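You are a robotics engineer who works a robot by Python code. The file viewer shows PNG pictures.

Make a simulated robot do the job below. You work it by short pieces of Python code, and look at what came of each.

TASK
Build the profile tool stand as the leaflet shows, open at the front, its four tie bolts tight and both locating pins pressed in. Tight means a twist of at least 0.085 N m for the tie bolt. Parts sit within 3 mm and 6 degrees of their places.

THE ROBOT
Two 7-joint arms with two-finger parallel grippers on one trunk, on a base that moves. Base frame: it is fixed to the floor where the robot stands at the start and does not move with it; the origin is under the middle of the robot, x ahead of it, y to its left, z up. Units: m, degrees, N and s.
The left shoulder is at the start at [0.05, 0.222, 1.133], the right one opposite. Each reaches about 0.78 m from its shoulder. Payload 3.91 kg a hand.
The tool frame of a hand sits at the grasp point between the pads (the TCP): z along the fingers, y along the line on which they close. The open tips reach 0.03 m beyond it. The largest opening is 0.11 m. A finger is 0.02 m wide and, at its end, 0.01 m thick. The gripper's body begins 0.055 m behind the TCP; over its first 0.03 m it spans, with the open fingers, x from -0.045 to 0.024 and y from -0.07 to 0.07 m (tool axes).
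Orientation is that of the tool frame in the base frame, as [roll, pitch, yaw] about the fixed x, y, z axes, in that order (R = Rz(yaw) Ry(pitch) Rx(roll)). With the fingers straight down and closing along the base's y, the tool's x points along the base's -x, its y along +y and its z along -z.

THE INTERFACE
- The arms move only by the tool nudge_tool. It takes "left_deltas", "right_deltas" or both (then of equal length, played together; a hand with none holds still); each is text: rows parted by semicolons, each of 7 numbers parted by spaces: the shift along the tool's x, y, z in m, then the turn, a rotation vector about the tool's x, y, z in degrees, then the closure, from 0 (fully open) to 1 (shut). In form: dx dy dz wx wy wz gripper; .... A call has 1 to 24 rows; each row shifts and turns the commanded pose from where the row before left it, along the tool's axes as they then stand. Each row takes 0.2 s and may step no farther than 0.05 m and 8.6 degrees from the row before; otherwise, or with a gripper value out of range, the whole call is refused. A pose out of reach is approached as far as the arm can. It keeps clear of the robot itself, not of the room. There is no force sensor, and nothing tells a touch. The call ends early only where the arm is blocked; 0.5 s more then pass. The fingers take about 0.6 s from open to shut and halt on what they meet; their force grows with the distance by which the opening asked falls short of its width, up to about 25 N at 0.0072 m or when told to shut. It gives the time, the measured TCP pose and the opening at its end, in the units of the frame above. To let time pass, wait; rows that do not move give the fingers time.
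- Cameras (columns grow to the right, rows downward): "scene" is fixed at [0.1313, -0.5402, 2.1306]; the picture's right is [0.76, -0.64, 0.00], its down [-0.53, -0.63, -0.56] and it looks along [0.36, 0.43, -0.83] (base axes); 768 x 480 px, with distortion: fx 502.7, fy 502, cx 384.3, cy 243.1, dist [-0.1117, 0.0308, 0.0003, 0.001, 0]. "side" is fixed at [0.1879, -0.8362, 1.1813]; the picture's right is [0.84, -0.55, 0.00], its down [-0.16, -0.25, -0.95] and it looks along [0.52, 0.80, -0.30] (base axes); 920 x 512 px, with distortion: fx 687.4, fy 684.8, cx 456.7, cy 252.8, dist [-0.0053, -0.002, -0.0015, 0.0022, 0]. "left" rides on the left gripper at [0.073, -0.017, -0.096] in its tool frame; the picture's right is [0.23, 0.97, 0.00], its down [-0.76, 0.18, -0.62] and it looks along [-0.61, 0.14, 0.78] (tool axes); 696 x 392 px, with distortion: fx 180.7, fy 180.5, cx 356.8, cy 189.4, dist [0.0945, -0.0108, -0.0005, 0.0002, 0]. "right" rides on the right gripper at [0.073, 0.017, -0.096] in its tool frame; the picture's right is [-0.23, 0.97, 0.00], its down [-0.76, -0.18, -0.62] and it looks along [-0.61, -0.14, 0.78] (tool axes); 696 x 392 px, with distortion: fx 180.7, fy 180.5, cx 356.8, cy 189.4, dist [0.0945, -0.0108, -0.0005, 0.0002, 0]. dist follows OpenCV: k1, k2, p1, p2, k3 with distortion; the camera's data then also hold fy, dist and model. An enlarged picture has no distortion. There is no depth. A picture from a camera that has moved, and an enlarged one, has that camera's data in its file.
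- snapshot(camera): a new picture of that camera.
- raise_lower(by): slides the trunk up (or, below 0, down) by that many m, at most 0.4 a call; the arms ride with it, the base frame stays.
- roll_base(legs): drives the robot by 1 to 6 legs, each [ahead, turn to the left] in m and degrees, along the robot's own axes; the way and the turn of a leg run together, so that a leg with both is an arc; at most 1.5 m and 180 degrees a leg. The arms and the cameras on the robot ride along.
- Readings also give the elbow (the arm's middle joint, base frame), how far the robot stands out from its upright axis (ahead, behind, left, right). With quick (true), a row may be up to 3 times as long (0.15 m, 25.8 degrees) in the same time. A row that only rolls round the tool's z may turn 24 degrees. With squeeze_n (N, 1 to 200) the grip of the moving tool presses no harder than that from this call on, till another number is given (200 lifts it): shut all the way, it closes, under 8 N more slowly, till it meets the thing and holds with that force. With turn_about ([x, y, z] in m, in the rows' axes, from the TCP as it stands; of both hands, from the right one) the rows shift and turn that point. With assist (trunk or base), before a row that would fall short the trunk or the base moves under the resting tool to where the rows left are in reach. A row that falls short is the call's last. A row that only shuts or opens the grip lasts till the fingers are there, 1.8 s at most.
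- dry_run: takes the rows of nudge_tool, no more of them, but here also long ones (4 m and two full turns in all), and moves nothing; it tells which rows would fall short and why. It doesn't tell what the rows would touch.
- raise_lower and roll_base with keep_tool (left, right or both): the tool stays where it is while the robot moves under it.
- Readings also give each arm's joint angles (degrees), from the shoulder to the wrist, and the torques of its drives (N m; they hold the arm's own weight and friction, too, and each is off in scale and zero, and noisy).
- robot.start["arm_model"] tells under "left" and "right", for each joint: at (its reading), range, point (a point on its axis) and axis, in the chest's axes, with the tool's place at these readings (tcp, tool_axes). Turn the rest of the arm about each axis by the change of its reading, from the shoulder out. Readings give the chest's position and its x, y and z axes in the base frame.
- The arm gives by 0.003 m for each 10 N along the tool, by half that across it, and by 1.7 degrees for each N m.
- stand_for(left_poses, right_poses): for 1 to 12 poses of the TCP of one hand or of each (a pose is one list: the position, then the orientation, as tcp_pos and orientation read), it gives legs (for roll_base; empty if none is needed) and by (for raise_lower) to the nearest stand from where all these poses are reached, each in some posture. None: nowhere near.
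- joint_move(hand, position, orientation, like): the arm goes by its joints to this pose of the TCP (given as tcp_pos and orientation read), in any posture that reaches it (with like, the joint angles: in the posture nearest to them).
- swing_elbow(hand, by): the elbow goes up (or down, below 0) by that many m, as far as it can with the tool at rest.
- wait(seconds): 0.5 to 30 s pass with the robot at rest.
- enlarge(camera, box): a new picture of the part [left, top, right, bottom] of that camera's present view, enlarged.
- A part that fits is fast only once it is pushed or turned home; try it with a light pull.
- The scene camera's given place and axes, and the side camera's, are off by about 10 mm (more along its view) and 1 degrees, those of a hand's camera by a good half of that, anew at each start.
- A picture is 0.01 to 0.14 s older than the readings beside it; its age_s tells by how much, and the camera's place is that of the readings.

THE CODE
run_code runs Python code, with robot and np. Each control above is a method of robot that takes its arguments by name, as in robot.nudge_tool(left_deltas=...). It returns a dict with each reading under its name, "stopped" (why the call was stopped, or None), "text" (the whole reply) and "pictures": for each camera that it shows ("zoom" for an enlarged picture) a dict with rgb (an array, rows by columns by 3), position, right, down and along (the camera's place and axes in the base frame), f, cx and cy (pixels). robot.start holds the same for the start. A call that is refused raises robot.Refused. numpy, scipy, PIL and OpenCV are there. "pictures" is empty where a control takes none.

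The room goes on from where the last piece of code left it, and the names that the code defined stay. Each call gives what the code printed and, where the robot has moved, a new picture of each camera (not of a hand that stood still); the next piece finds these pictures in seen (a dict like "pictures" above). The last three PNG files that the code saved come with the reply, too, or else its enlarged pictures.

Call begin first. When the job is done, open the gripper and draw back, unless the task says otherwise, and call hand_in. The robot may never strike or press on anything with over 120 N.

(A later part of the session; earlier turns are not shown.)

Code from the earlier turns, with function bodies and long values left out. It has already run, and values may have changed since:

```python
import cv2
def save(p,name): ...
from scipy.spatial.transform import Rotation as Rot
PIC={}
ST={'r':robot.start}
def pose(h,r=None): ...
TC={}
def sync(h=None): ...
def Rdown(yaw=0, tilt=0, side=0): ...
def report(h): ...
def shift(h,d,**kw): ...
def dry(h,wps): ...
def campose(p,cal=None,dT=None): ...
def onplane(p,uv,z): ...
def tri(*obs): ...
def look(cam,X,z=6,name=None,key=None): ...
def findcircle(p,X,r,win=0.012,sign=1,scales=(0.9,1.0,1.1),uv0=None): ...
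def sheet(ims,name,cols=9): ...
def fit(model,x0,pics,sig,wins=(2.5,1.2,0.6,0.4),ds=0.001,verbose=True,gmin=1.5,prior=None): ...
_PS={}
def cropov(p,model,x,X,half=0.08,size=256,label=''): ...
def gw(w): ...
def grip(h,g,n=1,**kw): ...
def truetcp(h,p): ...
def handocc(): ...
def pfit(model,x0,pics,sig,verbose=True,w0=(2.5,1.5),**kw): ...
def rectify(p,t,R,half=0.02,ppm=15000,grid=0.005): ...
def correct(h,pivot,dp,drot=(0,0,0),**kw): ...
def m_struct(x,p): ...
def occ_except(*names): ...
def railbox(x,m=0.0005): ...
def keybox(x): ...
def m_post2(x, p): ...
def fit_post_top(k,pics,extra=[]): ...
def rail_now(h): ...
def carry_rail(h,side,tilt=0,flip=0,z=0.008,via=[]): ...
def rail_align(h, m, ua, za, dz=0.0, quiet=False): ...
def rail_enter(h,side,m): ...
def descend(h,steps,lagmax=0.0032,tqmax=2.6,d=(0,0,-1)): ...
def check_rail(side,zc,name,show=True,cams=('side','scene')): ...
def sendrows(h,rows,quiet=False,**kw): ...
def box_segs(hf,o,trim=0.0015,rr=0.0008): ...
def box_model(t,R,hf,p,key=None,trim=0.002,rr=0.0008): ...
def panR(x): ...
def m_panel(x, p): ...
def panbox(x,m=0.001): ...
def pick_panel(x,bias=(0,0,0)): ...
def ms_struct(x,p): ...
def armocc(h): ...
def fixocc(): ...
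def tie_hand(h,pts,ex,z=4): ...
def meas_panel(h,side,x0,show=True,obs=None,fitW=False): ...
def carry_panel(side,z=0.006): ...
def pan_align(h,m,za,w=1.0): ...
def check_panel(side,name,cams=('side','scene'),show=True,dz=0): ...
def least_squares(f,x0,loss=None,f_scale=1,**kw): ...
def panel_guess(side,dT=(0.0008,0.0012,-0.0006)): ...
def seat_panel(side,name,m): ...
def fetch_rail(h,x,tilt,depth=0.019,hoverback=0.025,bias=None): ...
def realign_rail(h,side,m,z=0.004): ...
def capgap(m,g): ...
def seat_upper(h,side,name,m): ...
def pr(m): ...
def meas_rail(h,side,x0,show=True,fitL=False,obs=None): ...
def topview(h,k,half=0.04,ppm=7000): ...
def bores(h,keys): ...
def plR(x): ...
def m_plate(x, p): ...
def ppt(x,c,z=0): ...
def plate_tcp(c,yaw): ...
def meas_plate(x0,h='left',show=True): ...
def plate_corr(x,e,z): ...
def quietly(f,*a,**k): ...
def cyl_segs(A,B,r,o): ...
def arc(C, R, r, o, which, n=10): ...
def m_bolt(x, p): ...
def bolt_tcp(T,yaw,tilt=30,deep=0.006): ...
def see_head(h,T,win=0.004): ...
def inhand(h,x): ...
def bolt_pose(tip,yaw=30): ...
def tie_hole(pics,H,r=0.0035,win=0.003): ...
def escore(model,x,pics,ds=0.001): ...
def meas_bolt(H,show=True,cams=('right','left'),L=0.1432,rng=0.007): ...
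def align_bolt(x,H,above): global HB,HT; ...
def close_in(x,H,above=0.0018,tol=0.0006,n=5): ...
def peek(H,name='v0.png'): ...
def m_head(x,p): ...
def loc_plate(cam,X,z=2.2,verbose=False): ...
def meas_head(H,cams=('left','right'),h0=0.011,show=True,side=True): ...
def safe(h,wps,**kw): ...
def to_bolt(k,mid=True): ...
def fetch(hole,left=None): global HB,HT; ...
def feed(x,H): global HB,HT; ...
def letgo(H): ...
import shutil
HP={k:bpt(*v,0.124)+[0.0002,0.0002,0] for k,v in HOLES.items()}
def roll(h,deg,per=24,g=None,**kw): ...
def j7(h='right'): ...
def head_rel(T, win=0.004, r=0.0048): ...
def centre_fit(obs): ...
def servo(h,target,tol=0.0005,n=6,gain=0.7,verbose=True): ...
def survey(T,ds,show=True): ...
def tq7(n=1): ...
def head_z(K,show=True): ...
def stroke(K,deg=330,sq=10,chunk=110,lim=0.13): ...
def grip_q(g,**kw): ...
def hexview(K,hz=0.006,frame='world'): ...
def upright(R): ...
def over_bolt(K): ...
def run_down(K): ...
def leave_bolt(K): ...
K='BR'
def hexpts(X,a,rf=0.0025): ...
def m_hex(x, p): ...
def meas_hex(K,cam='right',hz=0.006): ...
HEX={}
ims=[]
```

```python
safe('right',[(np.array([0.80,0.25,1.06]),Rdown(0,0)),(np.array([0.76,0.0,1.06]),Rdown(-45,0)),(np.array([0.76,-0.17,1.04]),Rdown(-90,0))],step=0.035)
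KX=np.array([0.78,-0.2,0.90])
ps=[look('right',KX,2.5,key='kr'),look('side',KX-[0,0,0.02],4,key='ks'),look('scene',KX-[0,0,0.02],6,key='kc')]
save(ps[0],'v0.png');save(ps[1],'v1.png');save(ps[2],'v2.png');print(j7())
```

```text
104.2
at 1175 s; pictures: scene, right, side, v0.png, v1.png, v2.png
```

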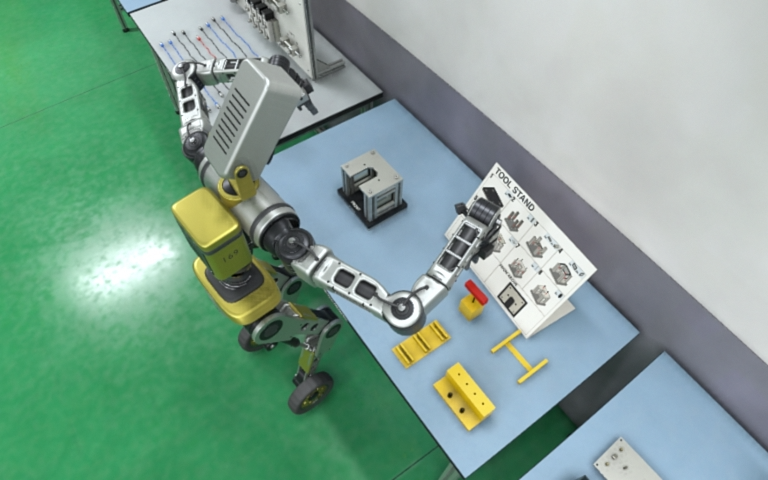

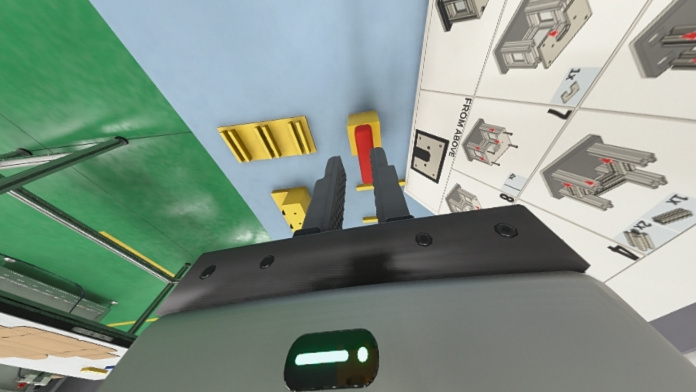

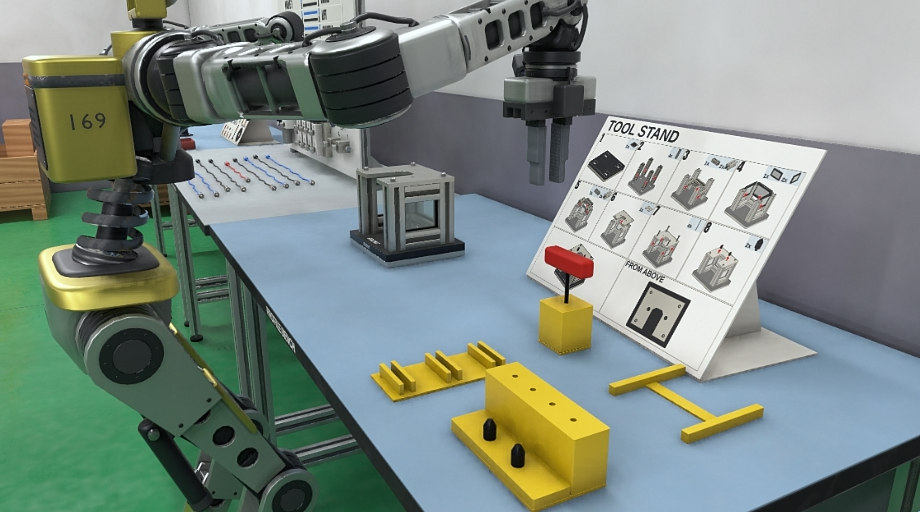

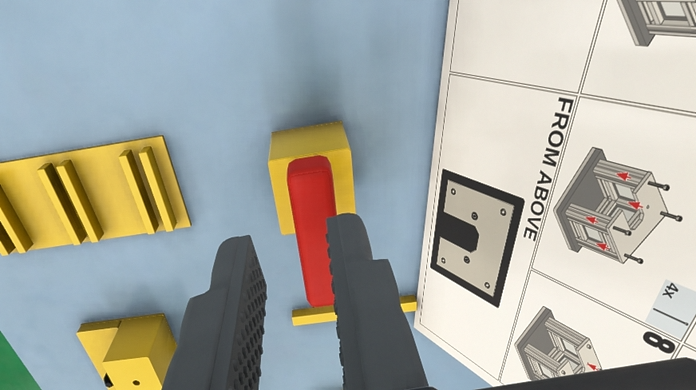

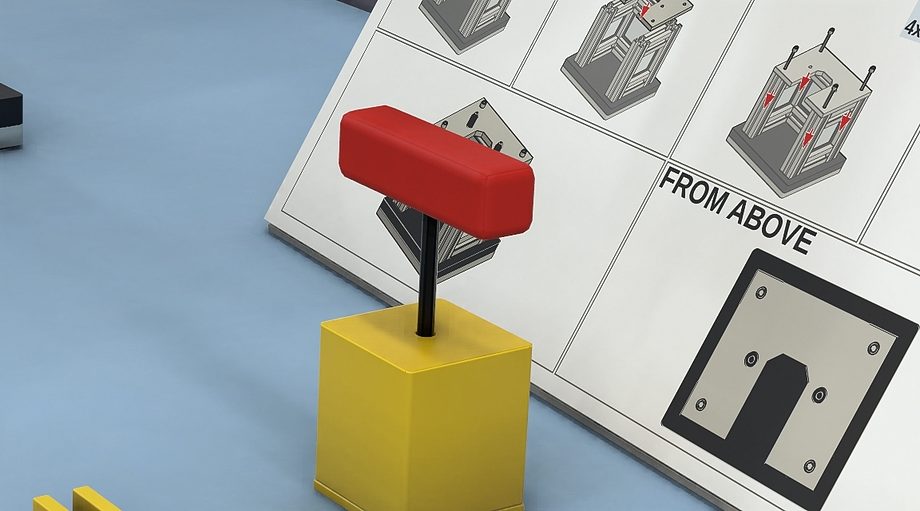

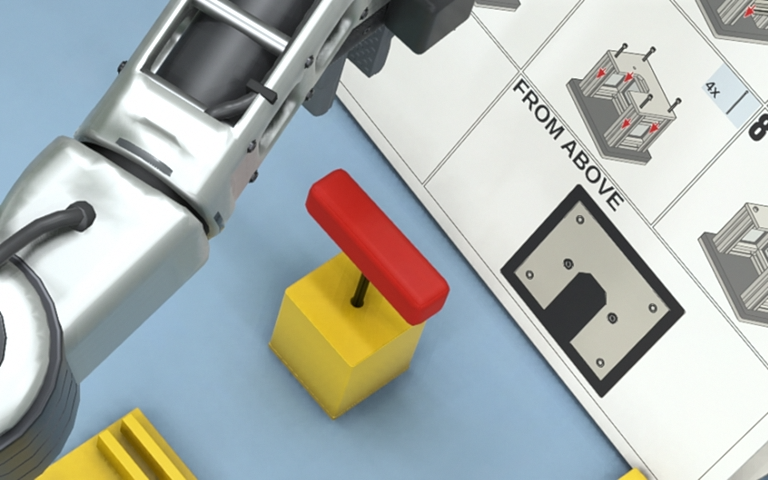

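```python
KH,e=tri(('ks',(425.5,334.5)),('kc',(357.5,303.5)));print('hole',KH,e)
print('block corner',tri(('ks',(412,373)),('kc',(352,367))),tri(('ks',(321,322)),('kc',(286,290))))
print('handle top corners',tri(('ks',(486,179)),('kc',(418,311))),tri(('ks',(532,166)),('kc',(447,286))),tri(('ks',(344,114)),('kc',(309,190))),tri(('ks',(386,106)),('kc',(340,170))))
```

```text
hole [ 0.7539 -0.2142  0.8619] [0.13 0.13]
block corner (array([ 0.7282, -0.2362,  0.8615]), array([0.25, 0.25])) (array([ 0.7324, -0.1871,  0.8621]), array([0.18, 0.18]))
handle top corners (array([ 0.7405, -0.2518,  0.9278]), array([0.37, 0.37])) (array([ 0.7596, -0.2516,  0.9286]), array([0.4, 0.4])) (array([ 0.7472, -0.1758,  0.9284]), array([0.89, 0.89])) (array([ 0.7652, -0.1772,  0.9288]), array([0.08, 0.08]))
at 1175 s; pictures: none, as the robot has not moved
```

```python
def m_handle(x,p):
    t=np.array(x[:3]);R=Rot.from_euler('z',x[3])*Rot.from_rotvec([x[7],x[8],0]);hf=np.array(x[4:7])
    s=list(box_model(t,R,hf,p,key='h',trim=0.006,rr=0.004));o=campose(p)[0];ax=R.apply([0,0,1])
    s+=cyl_segs(t-ax*0.055,t-ax*0.014,0.0027,o)
    return np.array(s),[(t,R,hf-0.0022)]
for k in('kr','ks','kc'): PIC[k]['occ']=handocc()
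x0=np.r_[0.7535,-0.2142,0.919,np.radians(-4.7),0.01,0.04,0.011,0,0]
XK=pfit(m_handle,x0,[PIC['ks'],PIC['kc']],[0.002,0.002,0.002,0.05,0.002,0.002,0.002,0.02,0.02]);print(np.round(XK,4),np.degrees(XK[[3,7,8]]))
sheet([cropov(PIC[k],m_handle,XK,XK[:3]-[0,0,0.015],0.05,450) for k in('ks','kc','kr')],'v0.png',3)
for k in HP:
    print(k,dry('right',[(np.array([0.76,-0.17,1.10]),Rdown(-90,0)),(np.array([0.78,0.05,1.10]),Rdown(-40,0)),(HP[k]+[0,0,0.16],Rdown(20,0)),(HP[k]+[0,0,0.12],Rdown(20,0))]))
```

```text
fit [('side', 219, 264, 0.05), ('scene', 203, 244, 0.08)]
[ 0.7546 -0.2132  0.9179 -0.0815  0.0105  0.0396  0.0116  0.0011  0.0027] [-4.6712  0.0617  0.1565]
FL every row is in reach
BL every row is in reach
BR every row is in reach
FR every row is in reach
at 1175 s; pictures: scene, side, v0.png
```

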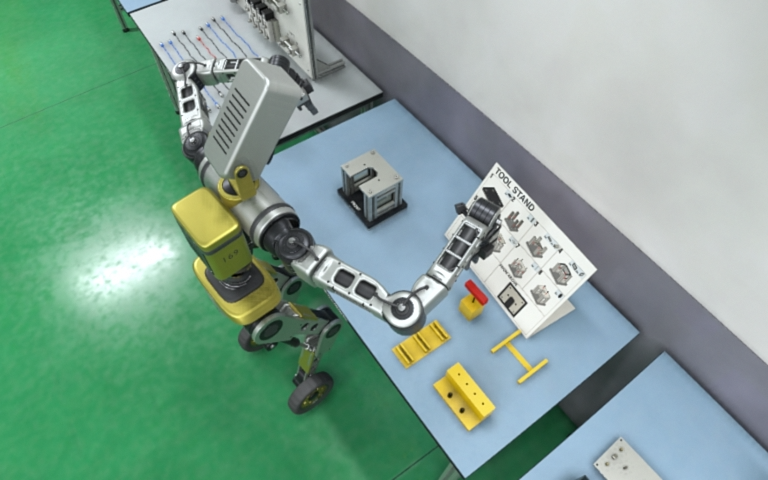

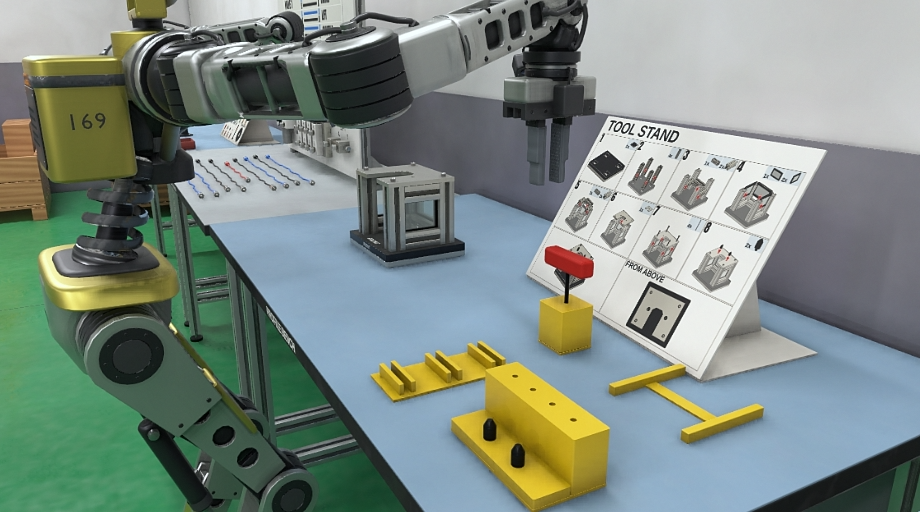

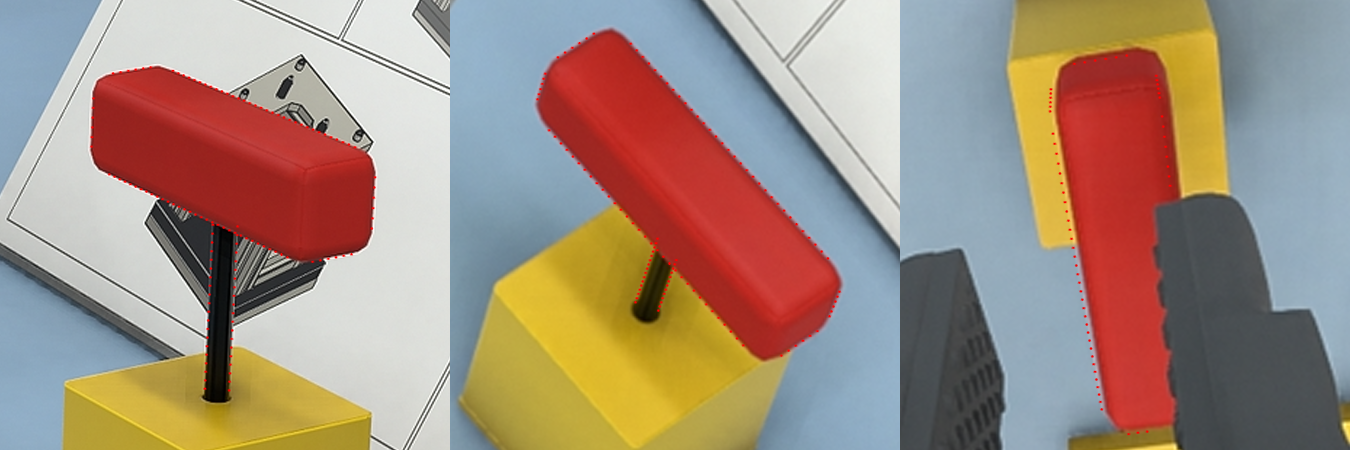

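```python
RK=Rdown(np.degrees(XK[3])-90,0);PK=np.r_[XK[:2],0.930]
safe('right',[(PK+[0,0,0.05],RK)],g=gw(0.045),step=0.02)
def see_key(show=True):
    p=look('right',XK[:3],2.5);p['occ']=handocc()
    x=pfit(m_handle,XK,[p],[0.002,0.002,0.001,0.02,0,0,0,0,0]);t,R=truetcp('right',p);R=R if hasattr(R,'inv') else Rot.from_matrix(R)
    print('  key in tool',np.round(R.inv().apply(x[:3]-t)*1000,1),'yaw',round(np.degrees(x[3]),1),'world',np.round((x[:3]-t)*1000,1),'true-cmd',np.round((t-TC['right'][0])*1000,1))
    if show: sheet([cropov(p,m_handle,x,XK[:3],0.05,450),cropov(look('side',XK[:3],5),None,x,XK[:3],0.05,450),cropov(look('scene',XK[:3],6),None,x,XK[:3],0.05,450)],'v0.png',3)
    return x[:3]-t
d=see_key(False);shift('right',np.r_[d[:2],0],quiet=True)
descend('right',[0.02,0.015,0.015]);d=see_key()
```

```text
fit [('right', 173, 184, 0.04)]
  key in tool [ 0.2  9.6 56.8] yaw -4.9 world [  9.3  -0.6 -56.9] true-cmd [-7.   1.7 -0.8]
 down 20:-0.7/1.3 35:0.8/0.5 50:-0.7/1.1
  fit [('right', 156, 158, 0.02)]
  key in tool [-0.7 -0.5  9.6] yaw -4.9 world [-0.6 -0.7 -9.6] true-cmd [-6.2  0.7  0.5]
at 1179 s; pictures: scene, right, side, v0.png
```

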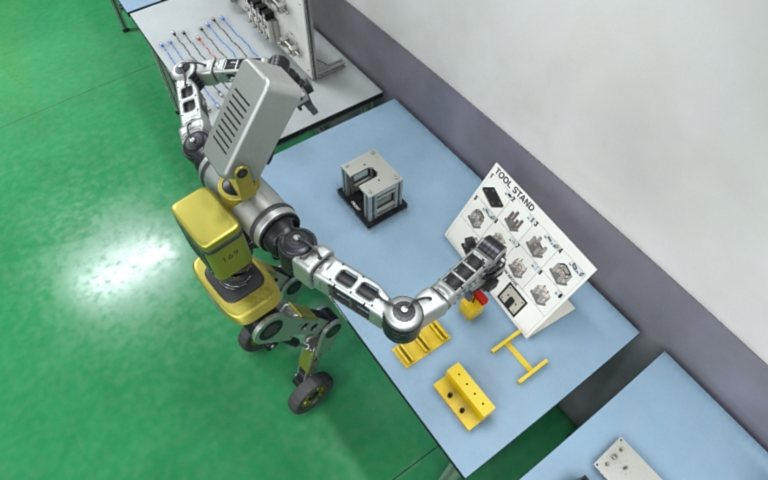

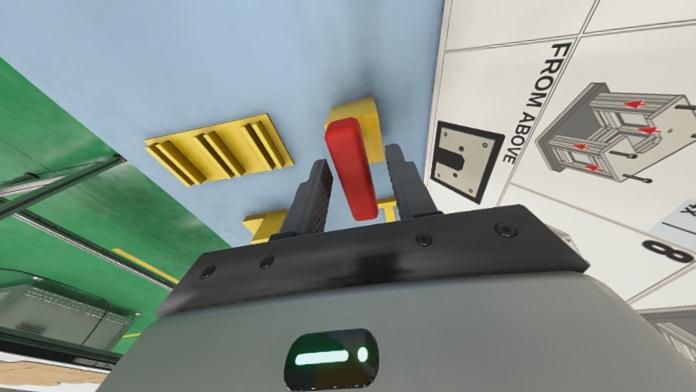

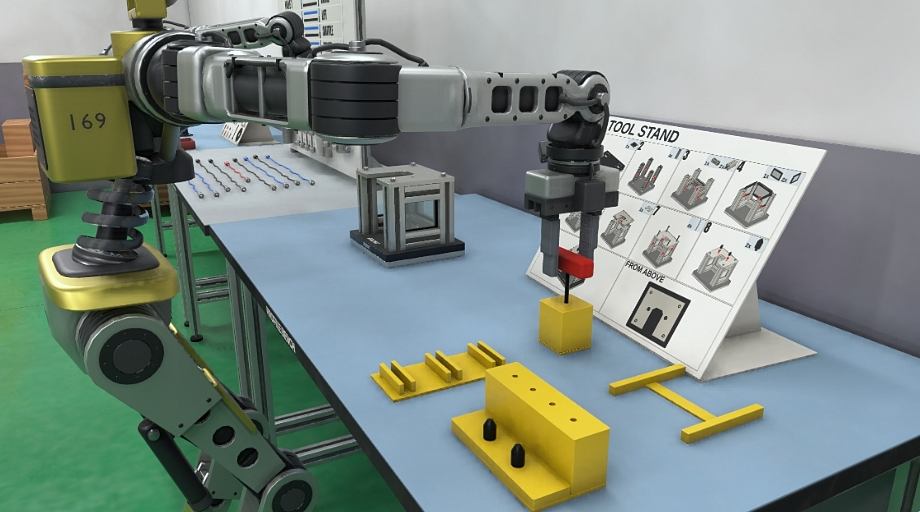

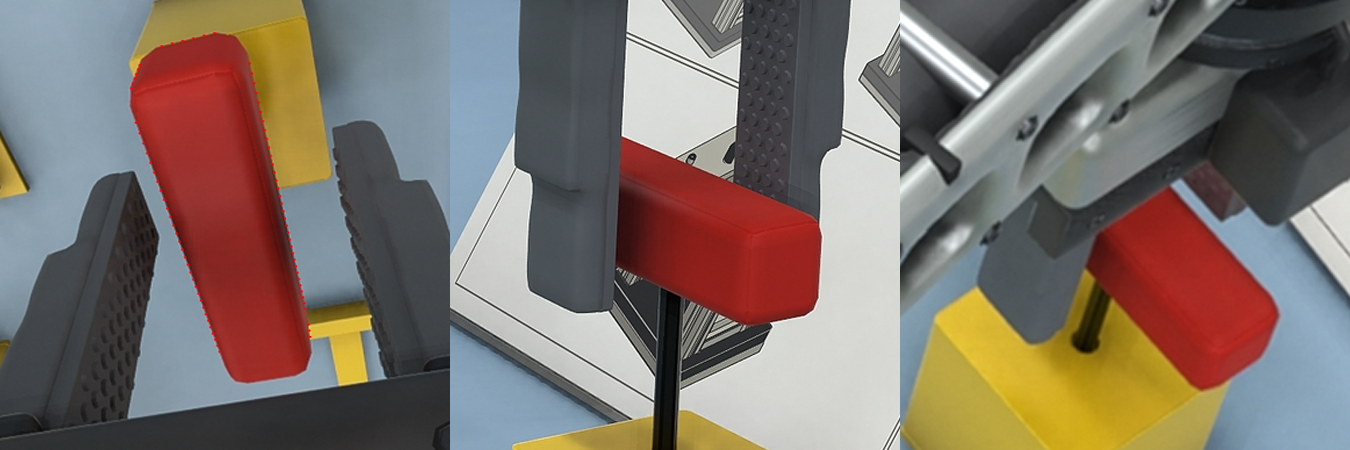

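```python
report('right')
shift('right',[-0.0003,-0.0005,0],quiet=True)
grip('right',gw(0.026));grip('right',1.0,squeeze_n=200)
KEYHOME=pose('right');print(KEYHOME[0],KEYHOME[1].as_euler('xyz',degrees=True))
descend('right',[0.004,0.01,0.02,0.02,0.025],d=(0,0,1))
ps=[look('side',KH+[0,0,0.03],6),look('right',KH,3),look('scene',KH+[0,0,0.02],6)]
sheet([cv2.resize(x['rgb'],(620,348)) for x in ps],'v0.png',3);save(ps[0],'v1.png')
```

```text
right cmd [ 0.7639 -0.2138  0.93  ] meas-cmd mm [-5.1  2.4  0.6] deg [ 0.1  0.3 -0.5] w 0.0448
right width 0.0258
right width 0.0217
[ 0.7584 -0.2115  0.9306] [-179.5   -0.1   84.9]
 down 4:0.5/1.1 14:-0.9/0.6 34:0.0/0.5 54:-1.0/0.2 79:-1.6/0.6
at 1186 s; pictures: scene, right, side, v0.png, v1.png
```

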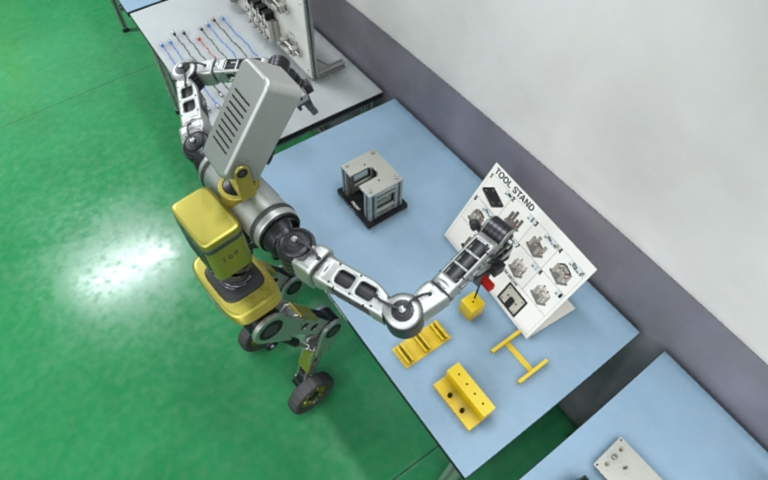

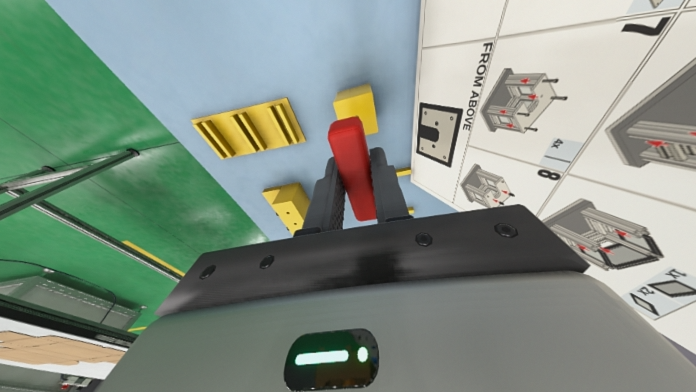

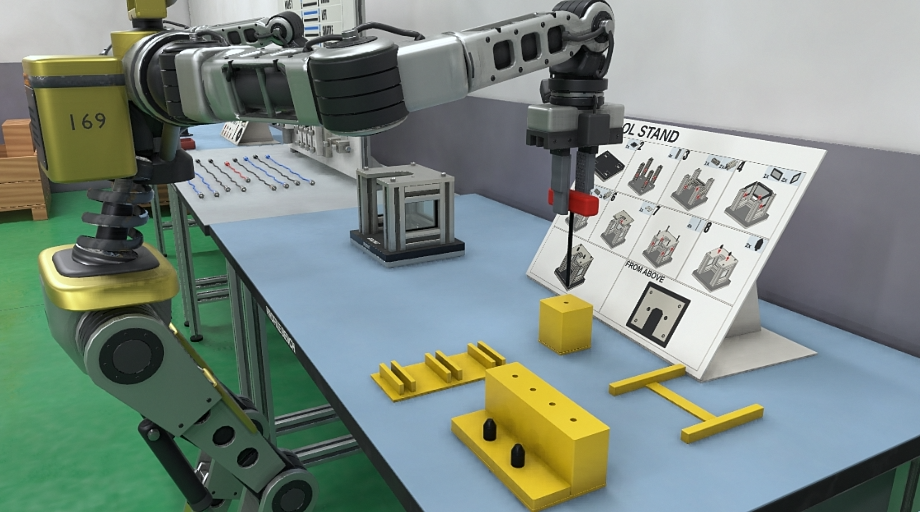

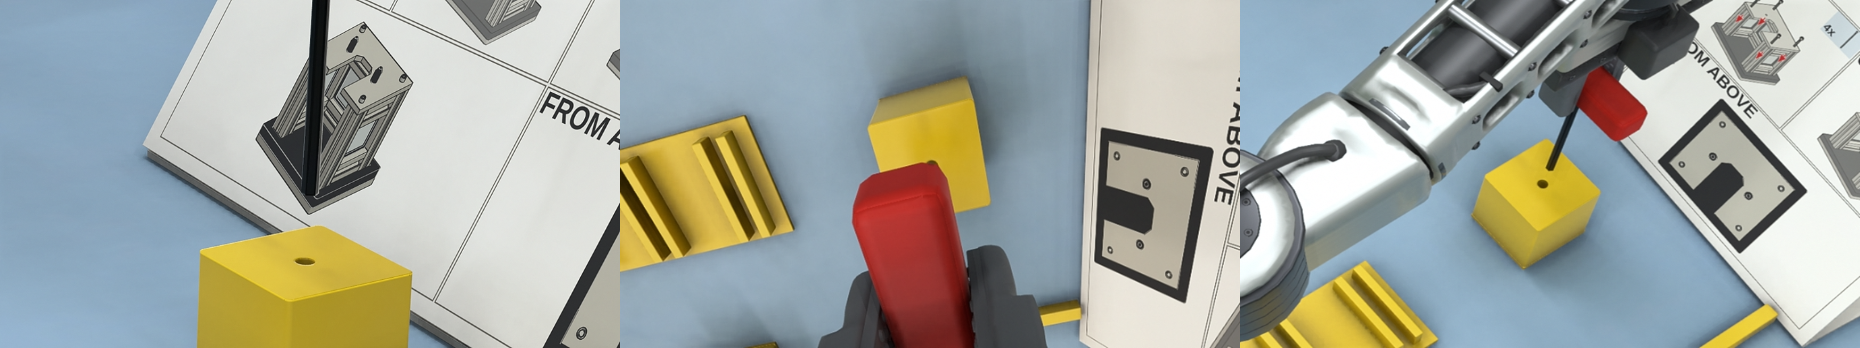

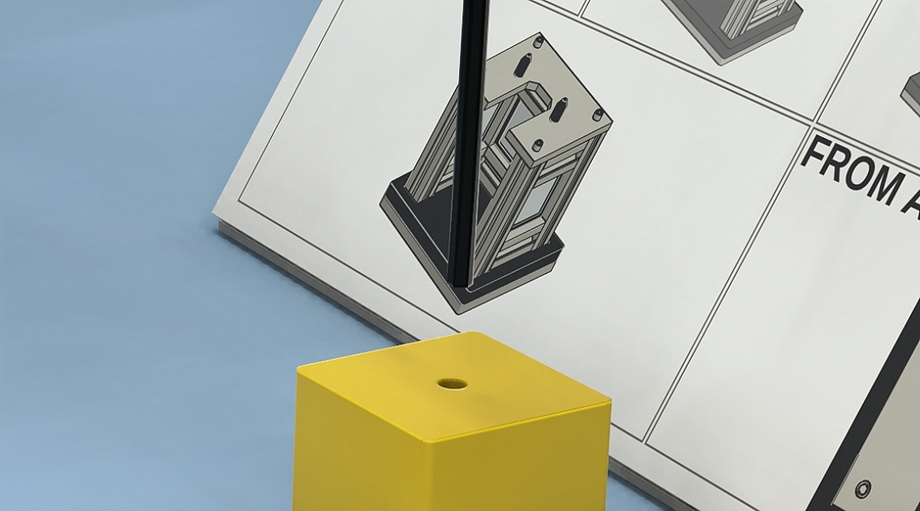

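```python
sync('right');t0=TC['right'][0];K='FR'
safe('right',[(np.r_[t0[:2],1.125],upright(TC['right'][1])),(np.array([0.77,0.03,1.125]),Rdown(-40,0)),(HP[K]+[0,0,0.006+0.125+0.03],Rdown(20,0))],step=0.03,ang=6)
safe('left',[(np.array([0.78,0.42,1.02]),Rdown(-35,25))])
report('right');print(j7())
ims=[];KP=[]
for i in range(7):
    if i: roll('right',10)
    t,R=pose('right');tip=t+R.apply([0,0,0.125]);a=look('left',tip,6);b=look('side',tip,6);KP.append((a,b,t,R))
    ims.append(np.vstack([cropov(a,None,0,tip+[0,0,0.003],0.009,260),cropov(b,None,0,tip+[0,0,0.003],0.009,260)]))
sheet(ims,'v0.png',7)
```

```text
right cmd [0.7374 0.2282 1.1127] meas-cmd mm [ 0.6 -0.6 -1.3] deg [ 0.  -0.3 -0.1] w 0.0217
56.6
at 1197 s; pictures: scene, right, left, side, v0.png
```

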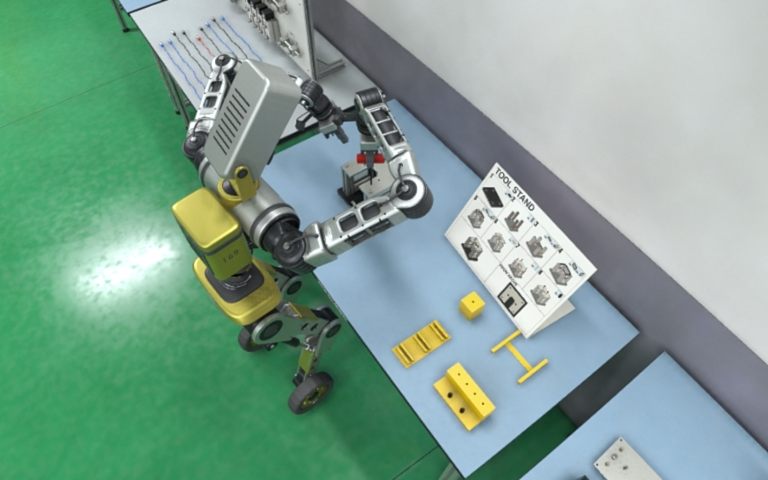

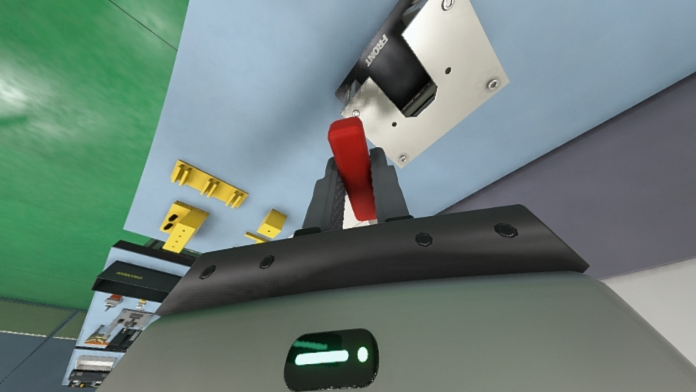

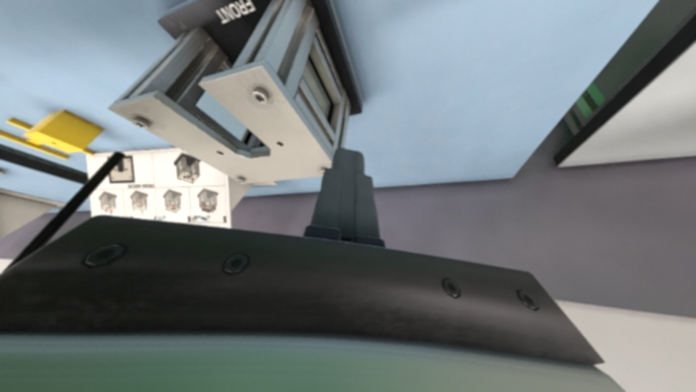

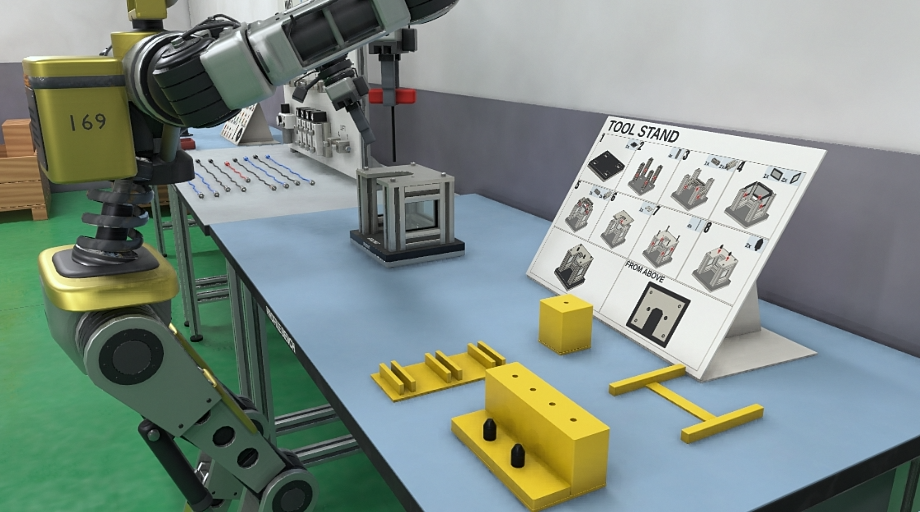

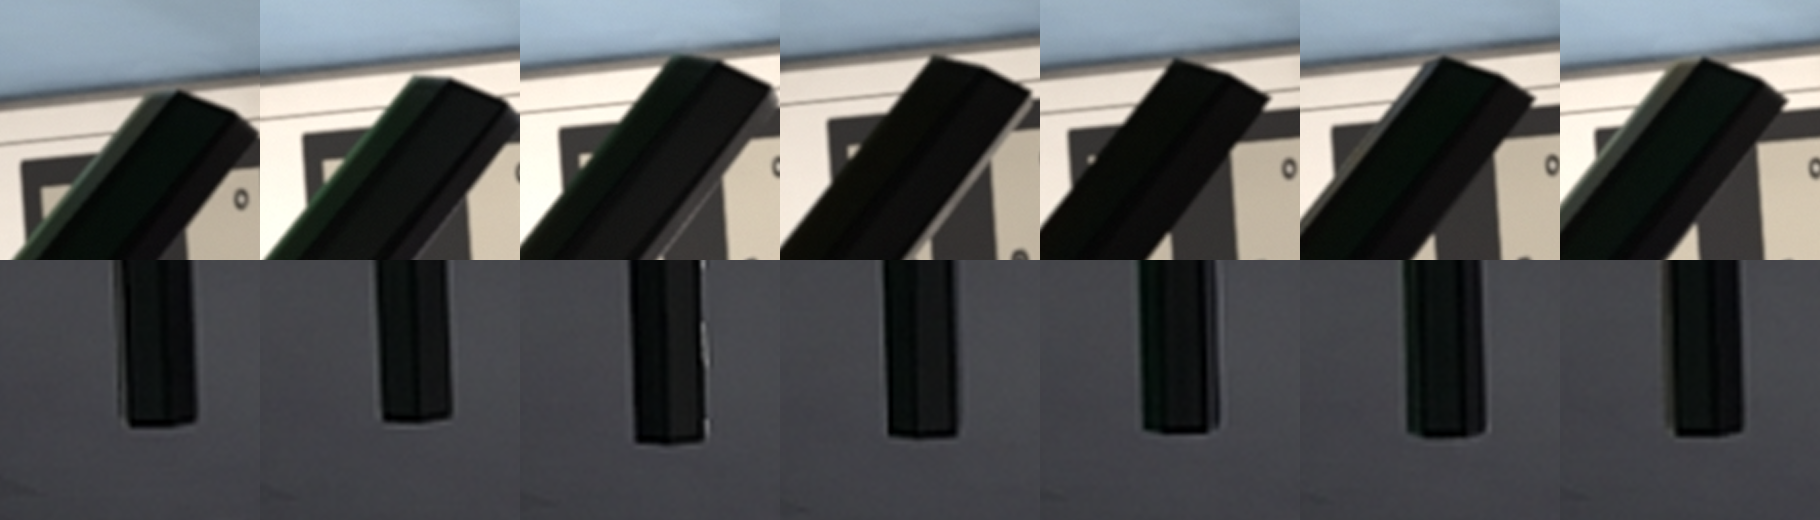

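```python
def yaw_of(R):
    f=R.apply([-1,0,0]);return np.degrees(np.arctan2(f[1],f[0]))
def m_key(x,p):
    # tip xyz, vertex angle, lean x,y, flat radius
    B=np.array(x[:3]);ax=np.r_[x[4],x[5],1.0];P=hexpts(B,np.degrees(x[3]),x[6])[:6];o=campose(p)[0]
    k=(id(p),'key')
    if k not in _PS:
        vis=[]
        for i in range(6):
            m=(P[i]+P[(i+1)%6])/2;vis.append((m-B)[:2]@(o-m)[:2]>0)
        _PS[k]=vis
    vis=_PS[k];s=[]
    for i in range(6):
        if vis[i]!=vis[i-1]: s.append((P[i]+ax*0.0008,P[i]+ax*m_key.L))
        if vis[i] and m_key.end: a,b=P[i],P[(i+1)%6];s.append((0.9*a+0.1*b,0.1*a+0.9*b))
    return np.array(s),[]
m_key.L=0.03;m_key.end=True
def m_head2(x,p):
    T=np.array(x[:3]);o=campose(p)[0];I=Rot.identity();up=np.array([0,0,1.])
    s=cyl_segs(T-up*0.0057,T-up*0.0006,0.005,o)+arc(T-up*0.006,I,0.005,o,'near')+arc(T-up*0.0002,I,0.0048,o,'far')
    return np.array(s),[]
TIE={}
def tie_head(p,K,key=None):
    T=HP[K]+[0,0,0.006];p.pop('dT',None);o=campose(p)[0];v=(T-o)/np.linalg.norm(T-o);a=np.cross(v,[0,0,1]);a/=np.linalg.norm(a);b=np.cross(a,v)
    g=np.arange(-0.0024,0.0025,0.0003) if p['cam']!='side' else np.arange(-0.0006,0.00061,0.0003)
    best=max((escore(m_head2,T+a*i+b*j,[p],ds=0.0005),i,j) for i in g for j in g)
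    def m(y,p): return m_head2(T+a*y[0]+b*y[1],p)
    _PS.clear();y=fit(m,np.array(best[1:]),[p],[0.0005,0.0005],wins=(0.5,0.3),ds=0.0004,verbose=False,gmin=0.8)
    d=a*y[0]+b*y[1];p['fix']=(o-d,campose(p)[1]);return y*1000
KT=np.array([0,0,0.125])
def meas_key(K,show=True,rng=0.004,name='v0.png',cams=('left','side')):
    T=HP[K]+[0,0,0.006];t,R=pose('right');B=t+R.apply(KT);pics=[];ties=[]
    for cam in cams:
        p=look(cam,T+[0,0,0.008],6);p['occ']=[];ties.append(np.round(tie_head(p,K),1));pics.append(p)
    ax=-R.apply([0,0,1]);x0=np.r_[B,np.radians(yaw_of(R)),ax[0],ax[1],0.00247]
    m_key.end=B[2]>T[2]+0.001;_PS.clear()
    if not m_key.end: x0[2]=T[2]+0.001
    g=np.arange(-rng,rng+1e-6,0.0004);m_key.L=0.015
    best=max((escore(m_key,x0+np.r_[i,j,0,0,0,0,0],pics),i,j) for i in g for j in g);x0[:2]+=best[1:]
    if m_key.end:
        m_key.L=0.002;best=max((escore(m_key,x0+np.r_[0,0,k,0,0,0,0],pics,ds=0.0003),k) for k in np.arange(-0.003,0.0031,0.0002) if x0[2]+k>T[2]-0.0005);x0[2]+=best[1]
    m_key.L=0.03;_PS.clear()
    x=fit(m_key,x0,pics,[0.001,0.001,0.001*m_key.end,0,0.01,0.01,0.00005],wins=(0.6,0.4,0.3),ds=0.0005,verbose=False);_PS.clear()
    print('  ties',ties,'tip-head',np.round((x[:3]-T)*1000,2),'lean',np.round(np.degrees(x[4:6]),1),'AF %.2f'%(x[6]*2000),'in tool',np.round(R.inv().apply(x[:3]-t)*1000,1))
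    if show:
        def both(y,p): return np.concatenate([m_key(y,p)[0],m_head2(T,p)[0]]),[]
        sheet([cropov(p,both,x,T+[0,0,0.002],0.012,420) for p in pics]+[cropov(p,None,x,T+[0,0,0.002],0.012,420) for p in pics],name,4)
    return x[:3]-T,x
def yaw_for(K,near):
    return HEX[K]+60*np.round((near-HEX[K])/60)
yk=yaw_for(K,50);print(yk)
safe('right',[(HP[K]+[0,0,0.006+0.125+0.008],Rdown(yk,0))],step=0.01,ang=8)
e,xk=meas_key(K);print(j7())
```

```text
75.86087252855329
  ties [array([ 0.5, -1.9]), array([ 0., -0.])] tip-head [2.96 3.03 6.57] lean [-0.8 -0.4] AF 4.76 in tool [ -3.4   1.4 124.6]
2.4
at 1200 s; pictures: scene, right, side, v0.png
```

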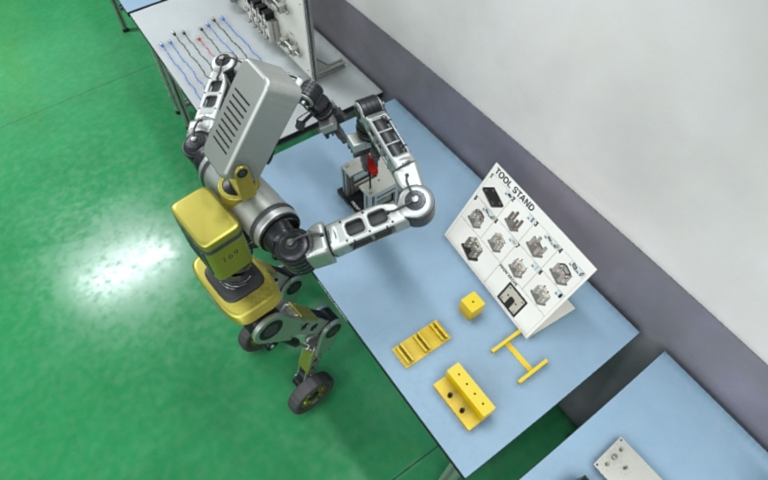

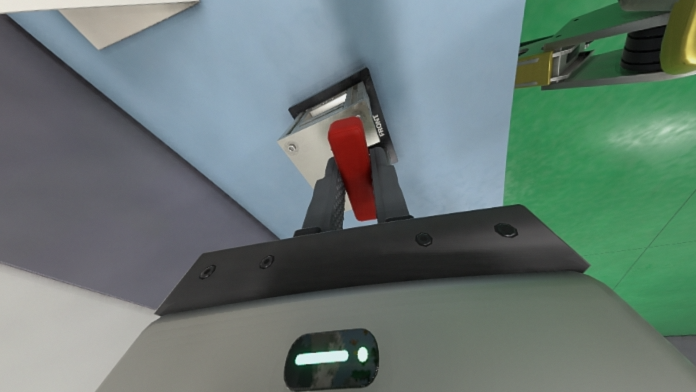

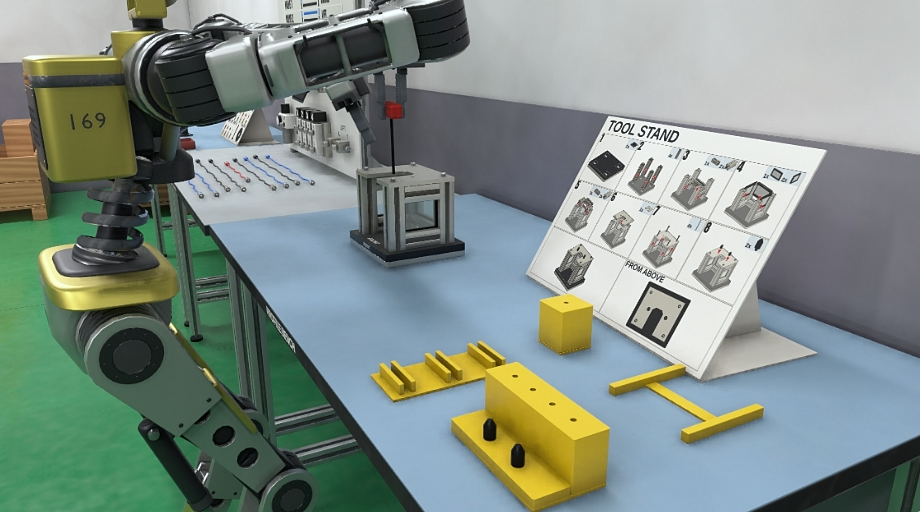

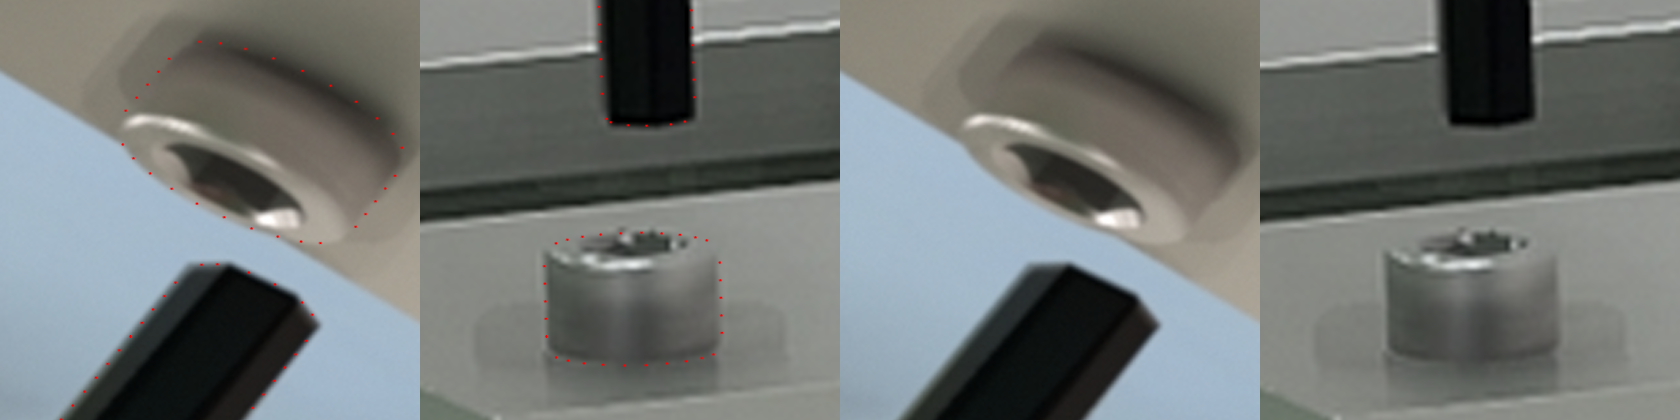

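```python
def upd_KT(x):
    global KT
    t,R=pose('right');KT=R.inv().apply(x[:3]-t)
upd_KT(xk)
w=np.degrees(np.cross(np.r_[xk[4:6],1],[0,0,1]))*0.7;B=TC['right'][0]+TC['right'][1].apply(KT)
correct('right',B,-e+[0,0,0.003],w,step=0.003,quiet=True)
e,xk=meas_key(K,rng=0.0024)
def key_in(K,e,above=0.0016,tol=0.0004,n=7):
    for i in range(n):
        if np.linalg.norm(e[:2])<tol and e[2]<above+0.0008: break
        shift('right',np.r_[-0.7*e[:2],0.7*(above-e[2])],step=0.002,quiet=True);e,xk=meas_key(K,rng=0.002)
    return e
e=key_in(K,e)
```

```text
ties [array([ 0.5, -1.8]), array([-0., -0.])] tip-head [0.49 0.78 3.81] lean [-0.4  0.1] AF 4.77 in tool [ -4.5   1.2 123.9]
  ties [array([ 0.4, -2.5]), array([-0., -0.])] tip-head [-0.04 -0.18  2.25] lean [-0.4  0.3] AF 4.78 in tool [ -2.4   0.9 125.8]
at 1201 s; pictures: scene, right, side, v0.png
```

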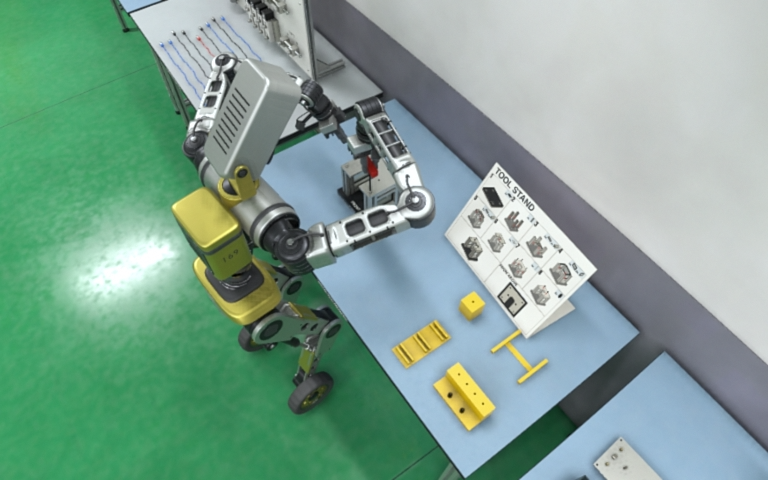

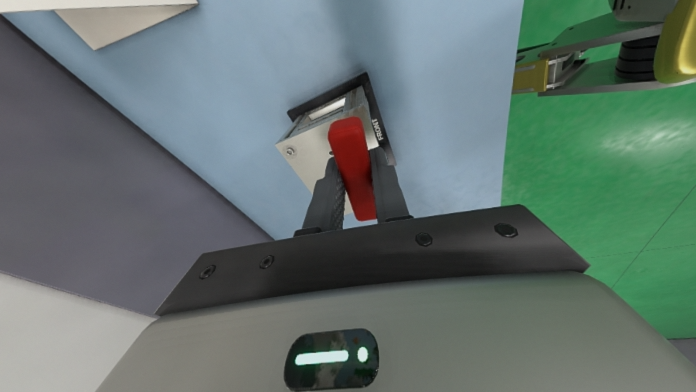

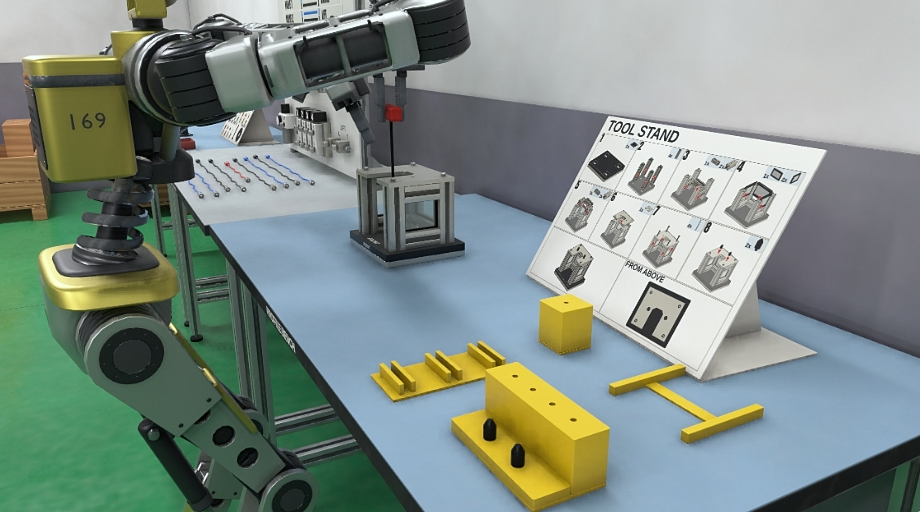

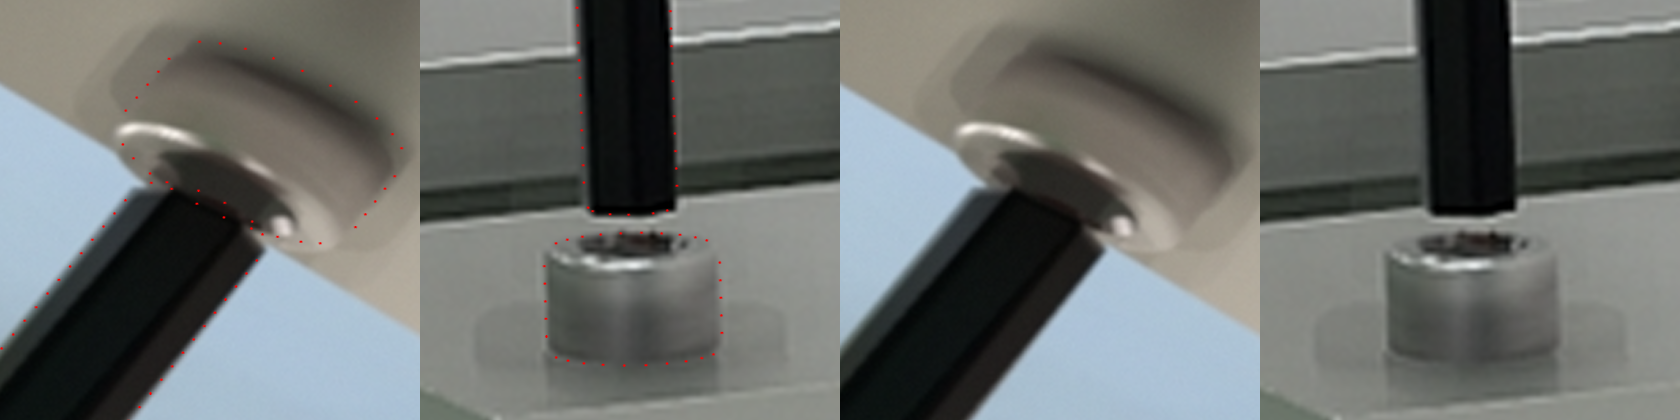

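```python
def handle_z(K):
    # height of the key's tip, from the handle as the side camera sees it
    t,R=pose('right');c=t+R.apply([-0.001,0,0.0105]);p=look('side',c-[0,0,0.02],6);p['occ']=handocc()
    x0=np.r_[c,np.radians(yaw_of(R)+90),XK[4:7],0,0];x=pfit(m_handle,x0,[p],[0.002,0.002,0.002,0.03,0,0,0,0.01,0.01],verbose=False)
    return x[2]
hz0=handle_z(K)-e[2];z0=pose('right')[0][2]-e[2];print(hz0,z0)
ok=descend('right',[0.002,0.0015,0.0012,0.001],lagmax=0.002,tqmax=2.0)
print('depth by handle',round((hz0-handle_z(K))*1000,2),'by reading',round((z0-pose('right')[0][2])*1000,2))
e2,xk=meas_key(K,rng=0.0012)
```

```text
1.0750778095661788 1.0835529866415343
 down 2:-0.0/0.3 4:-0.6/0.4 5:-2.0/0.5 6:-1.4/0.2
depth by handle 8.84 by reading 5.55
  ties [array([ 0.4, -1.9]), array([-0. , -0.8])] tip-head [ 0.05 -0.32  1.  ] lean [-0.4  0.1] AF 4.78 in tool [ -3.1  -0.2 119.3]
at 1203 s; pictures: scene, right, side, v0.png
```

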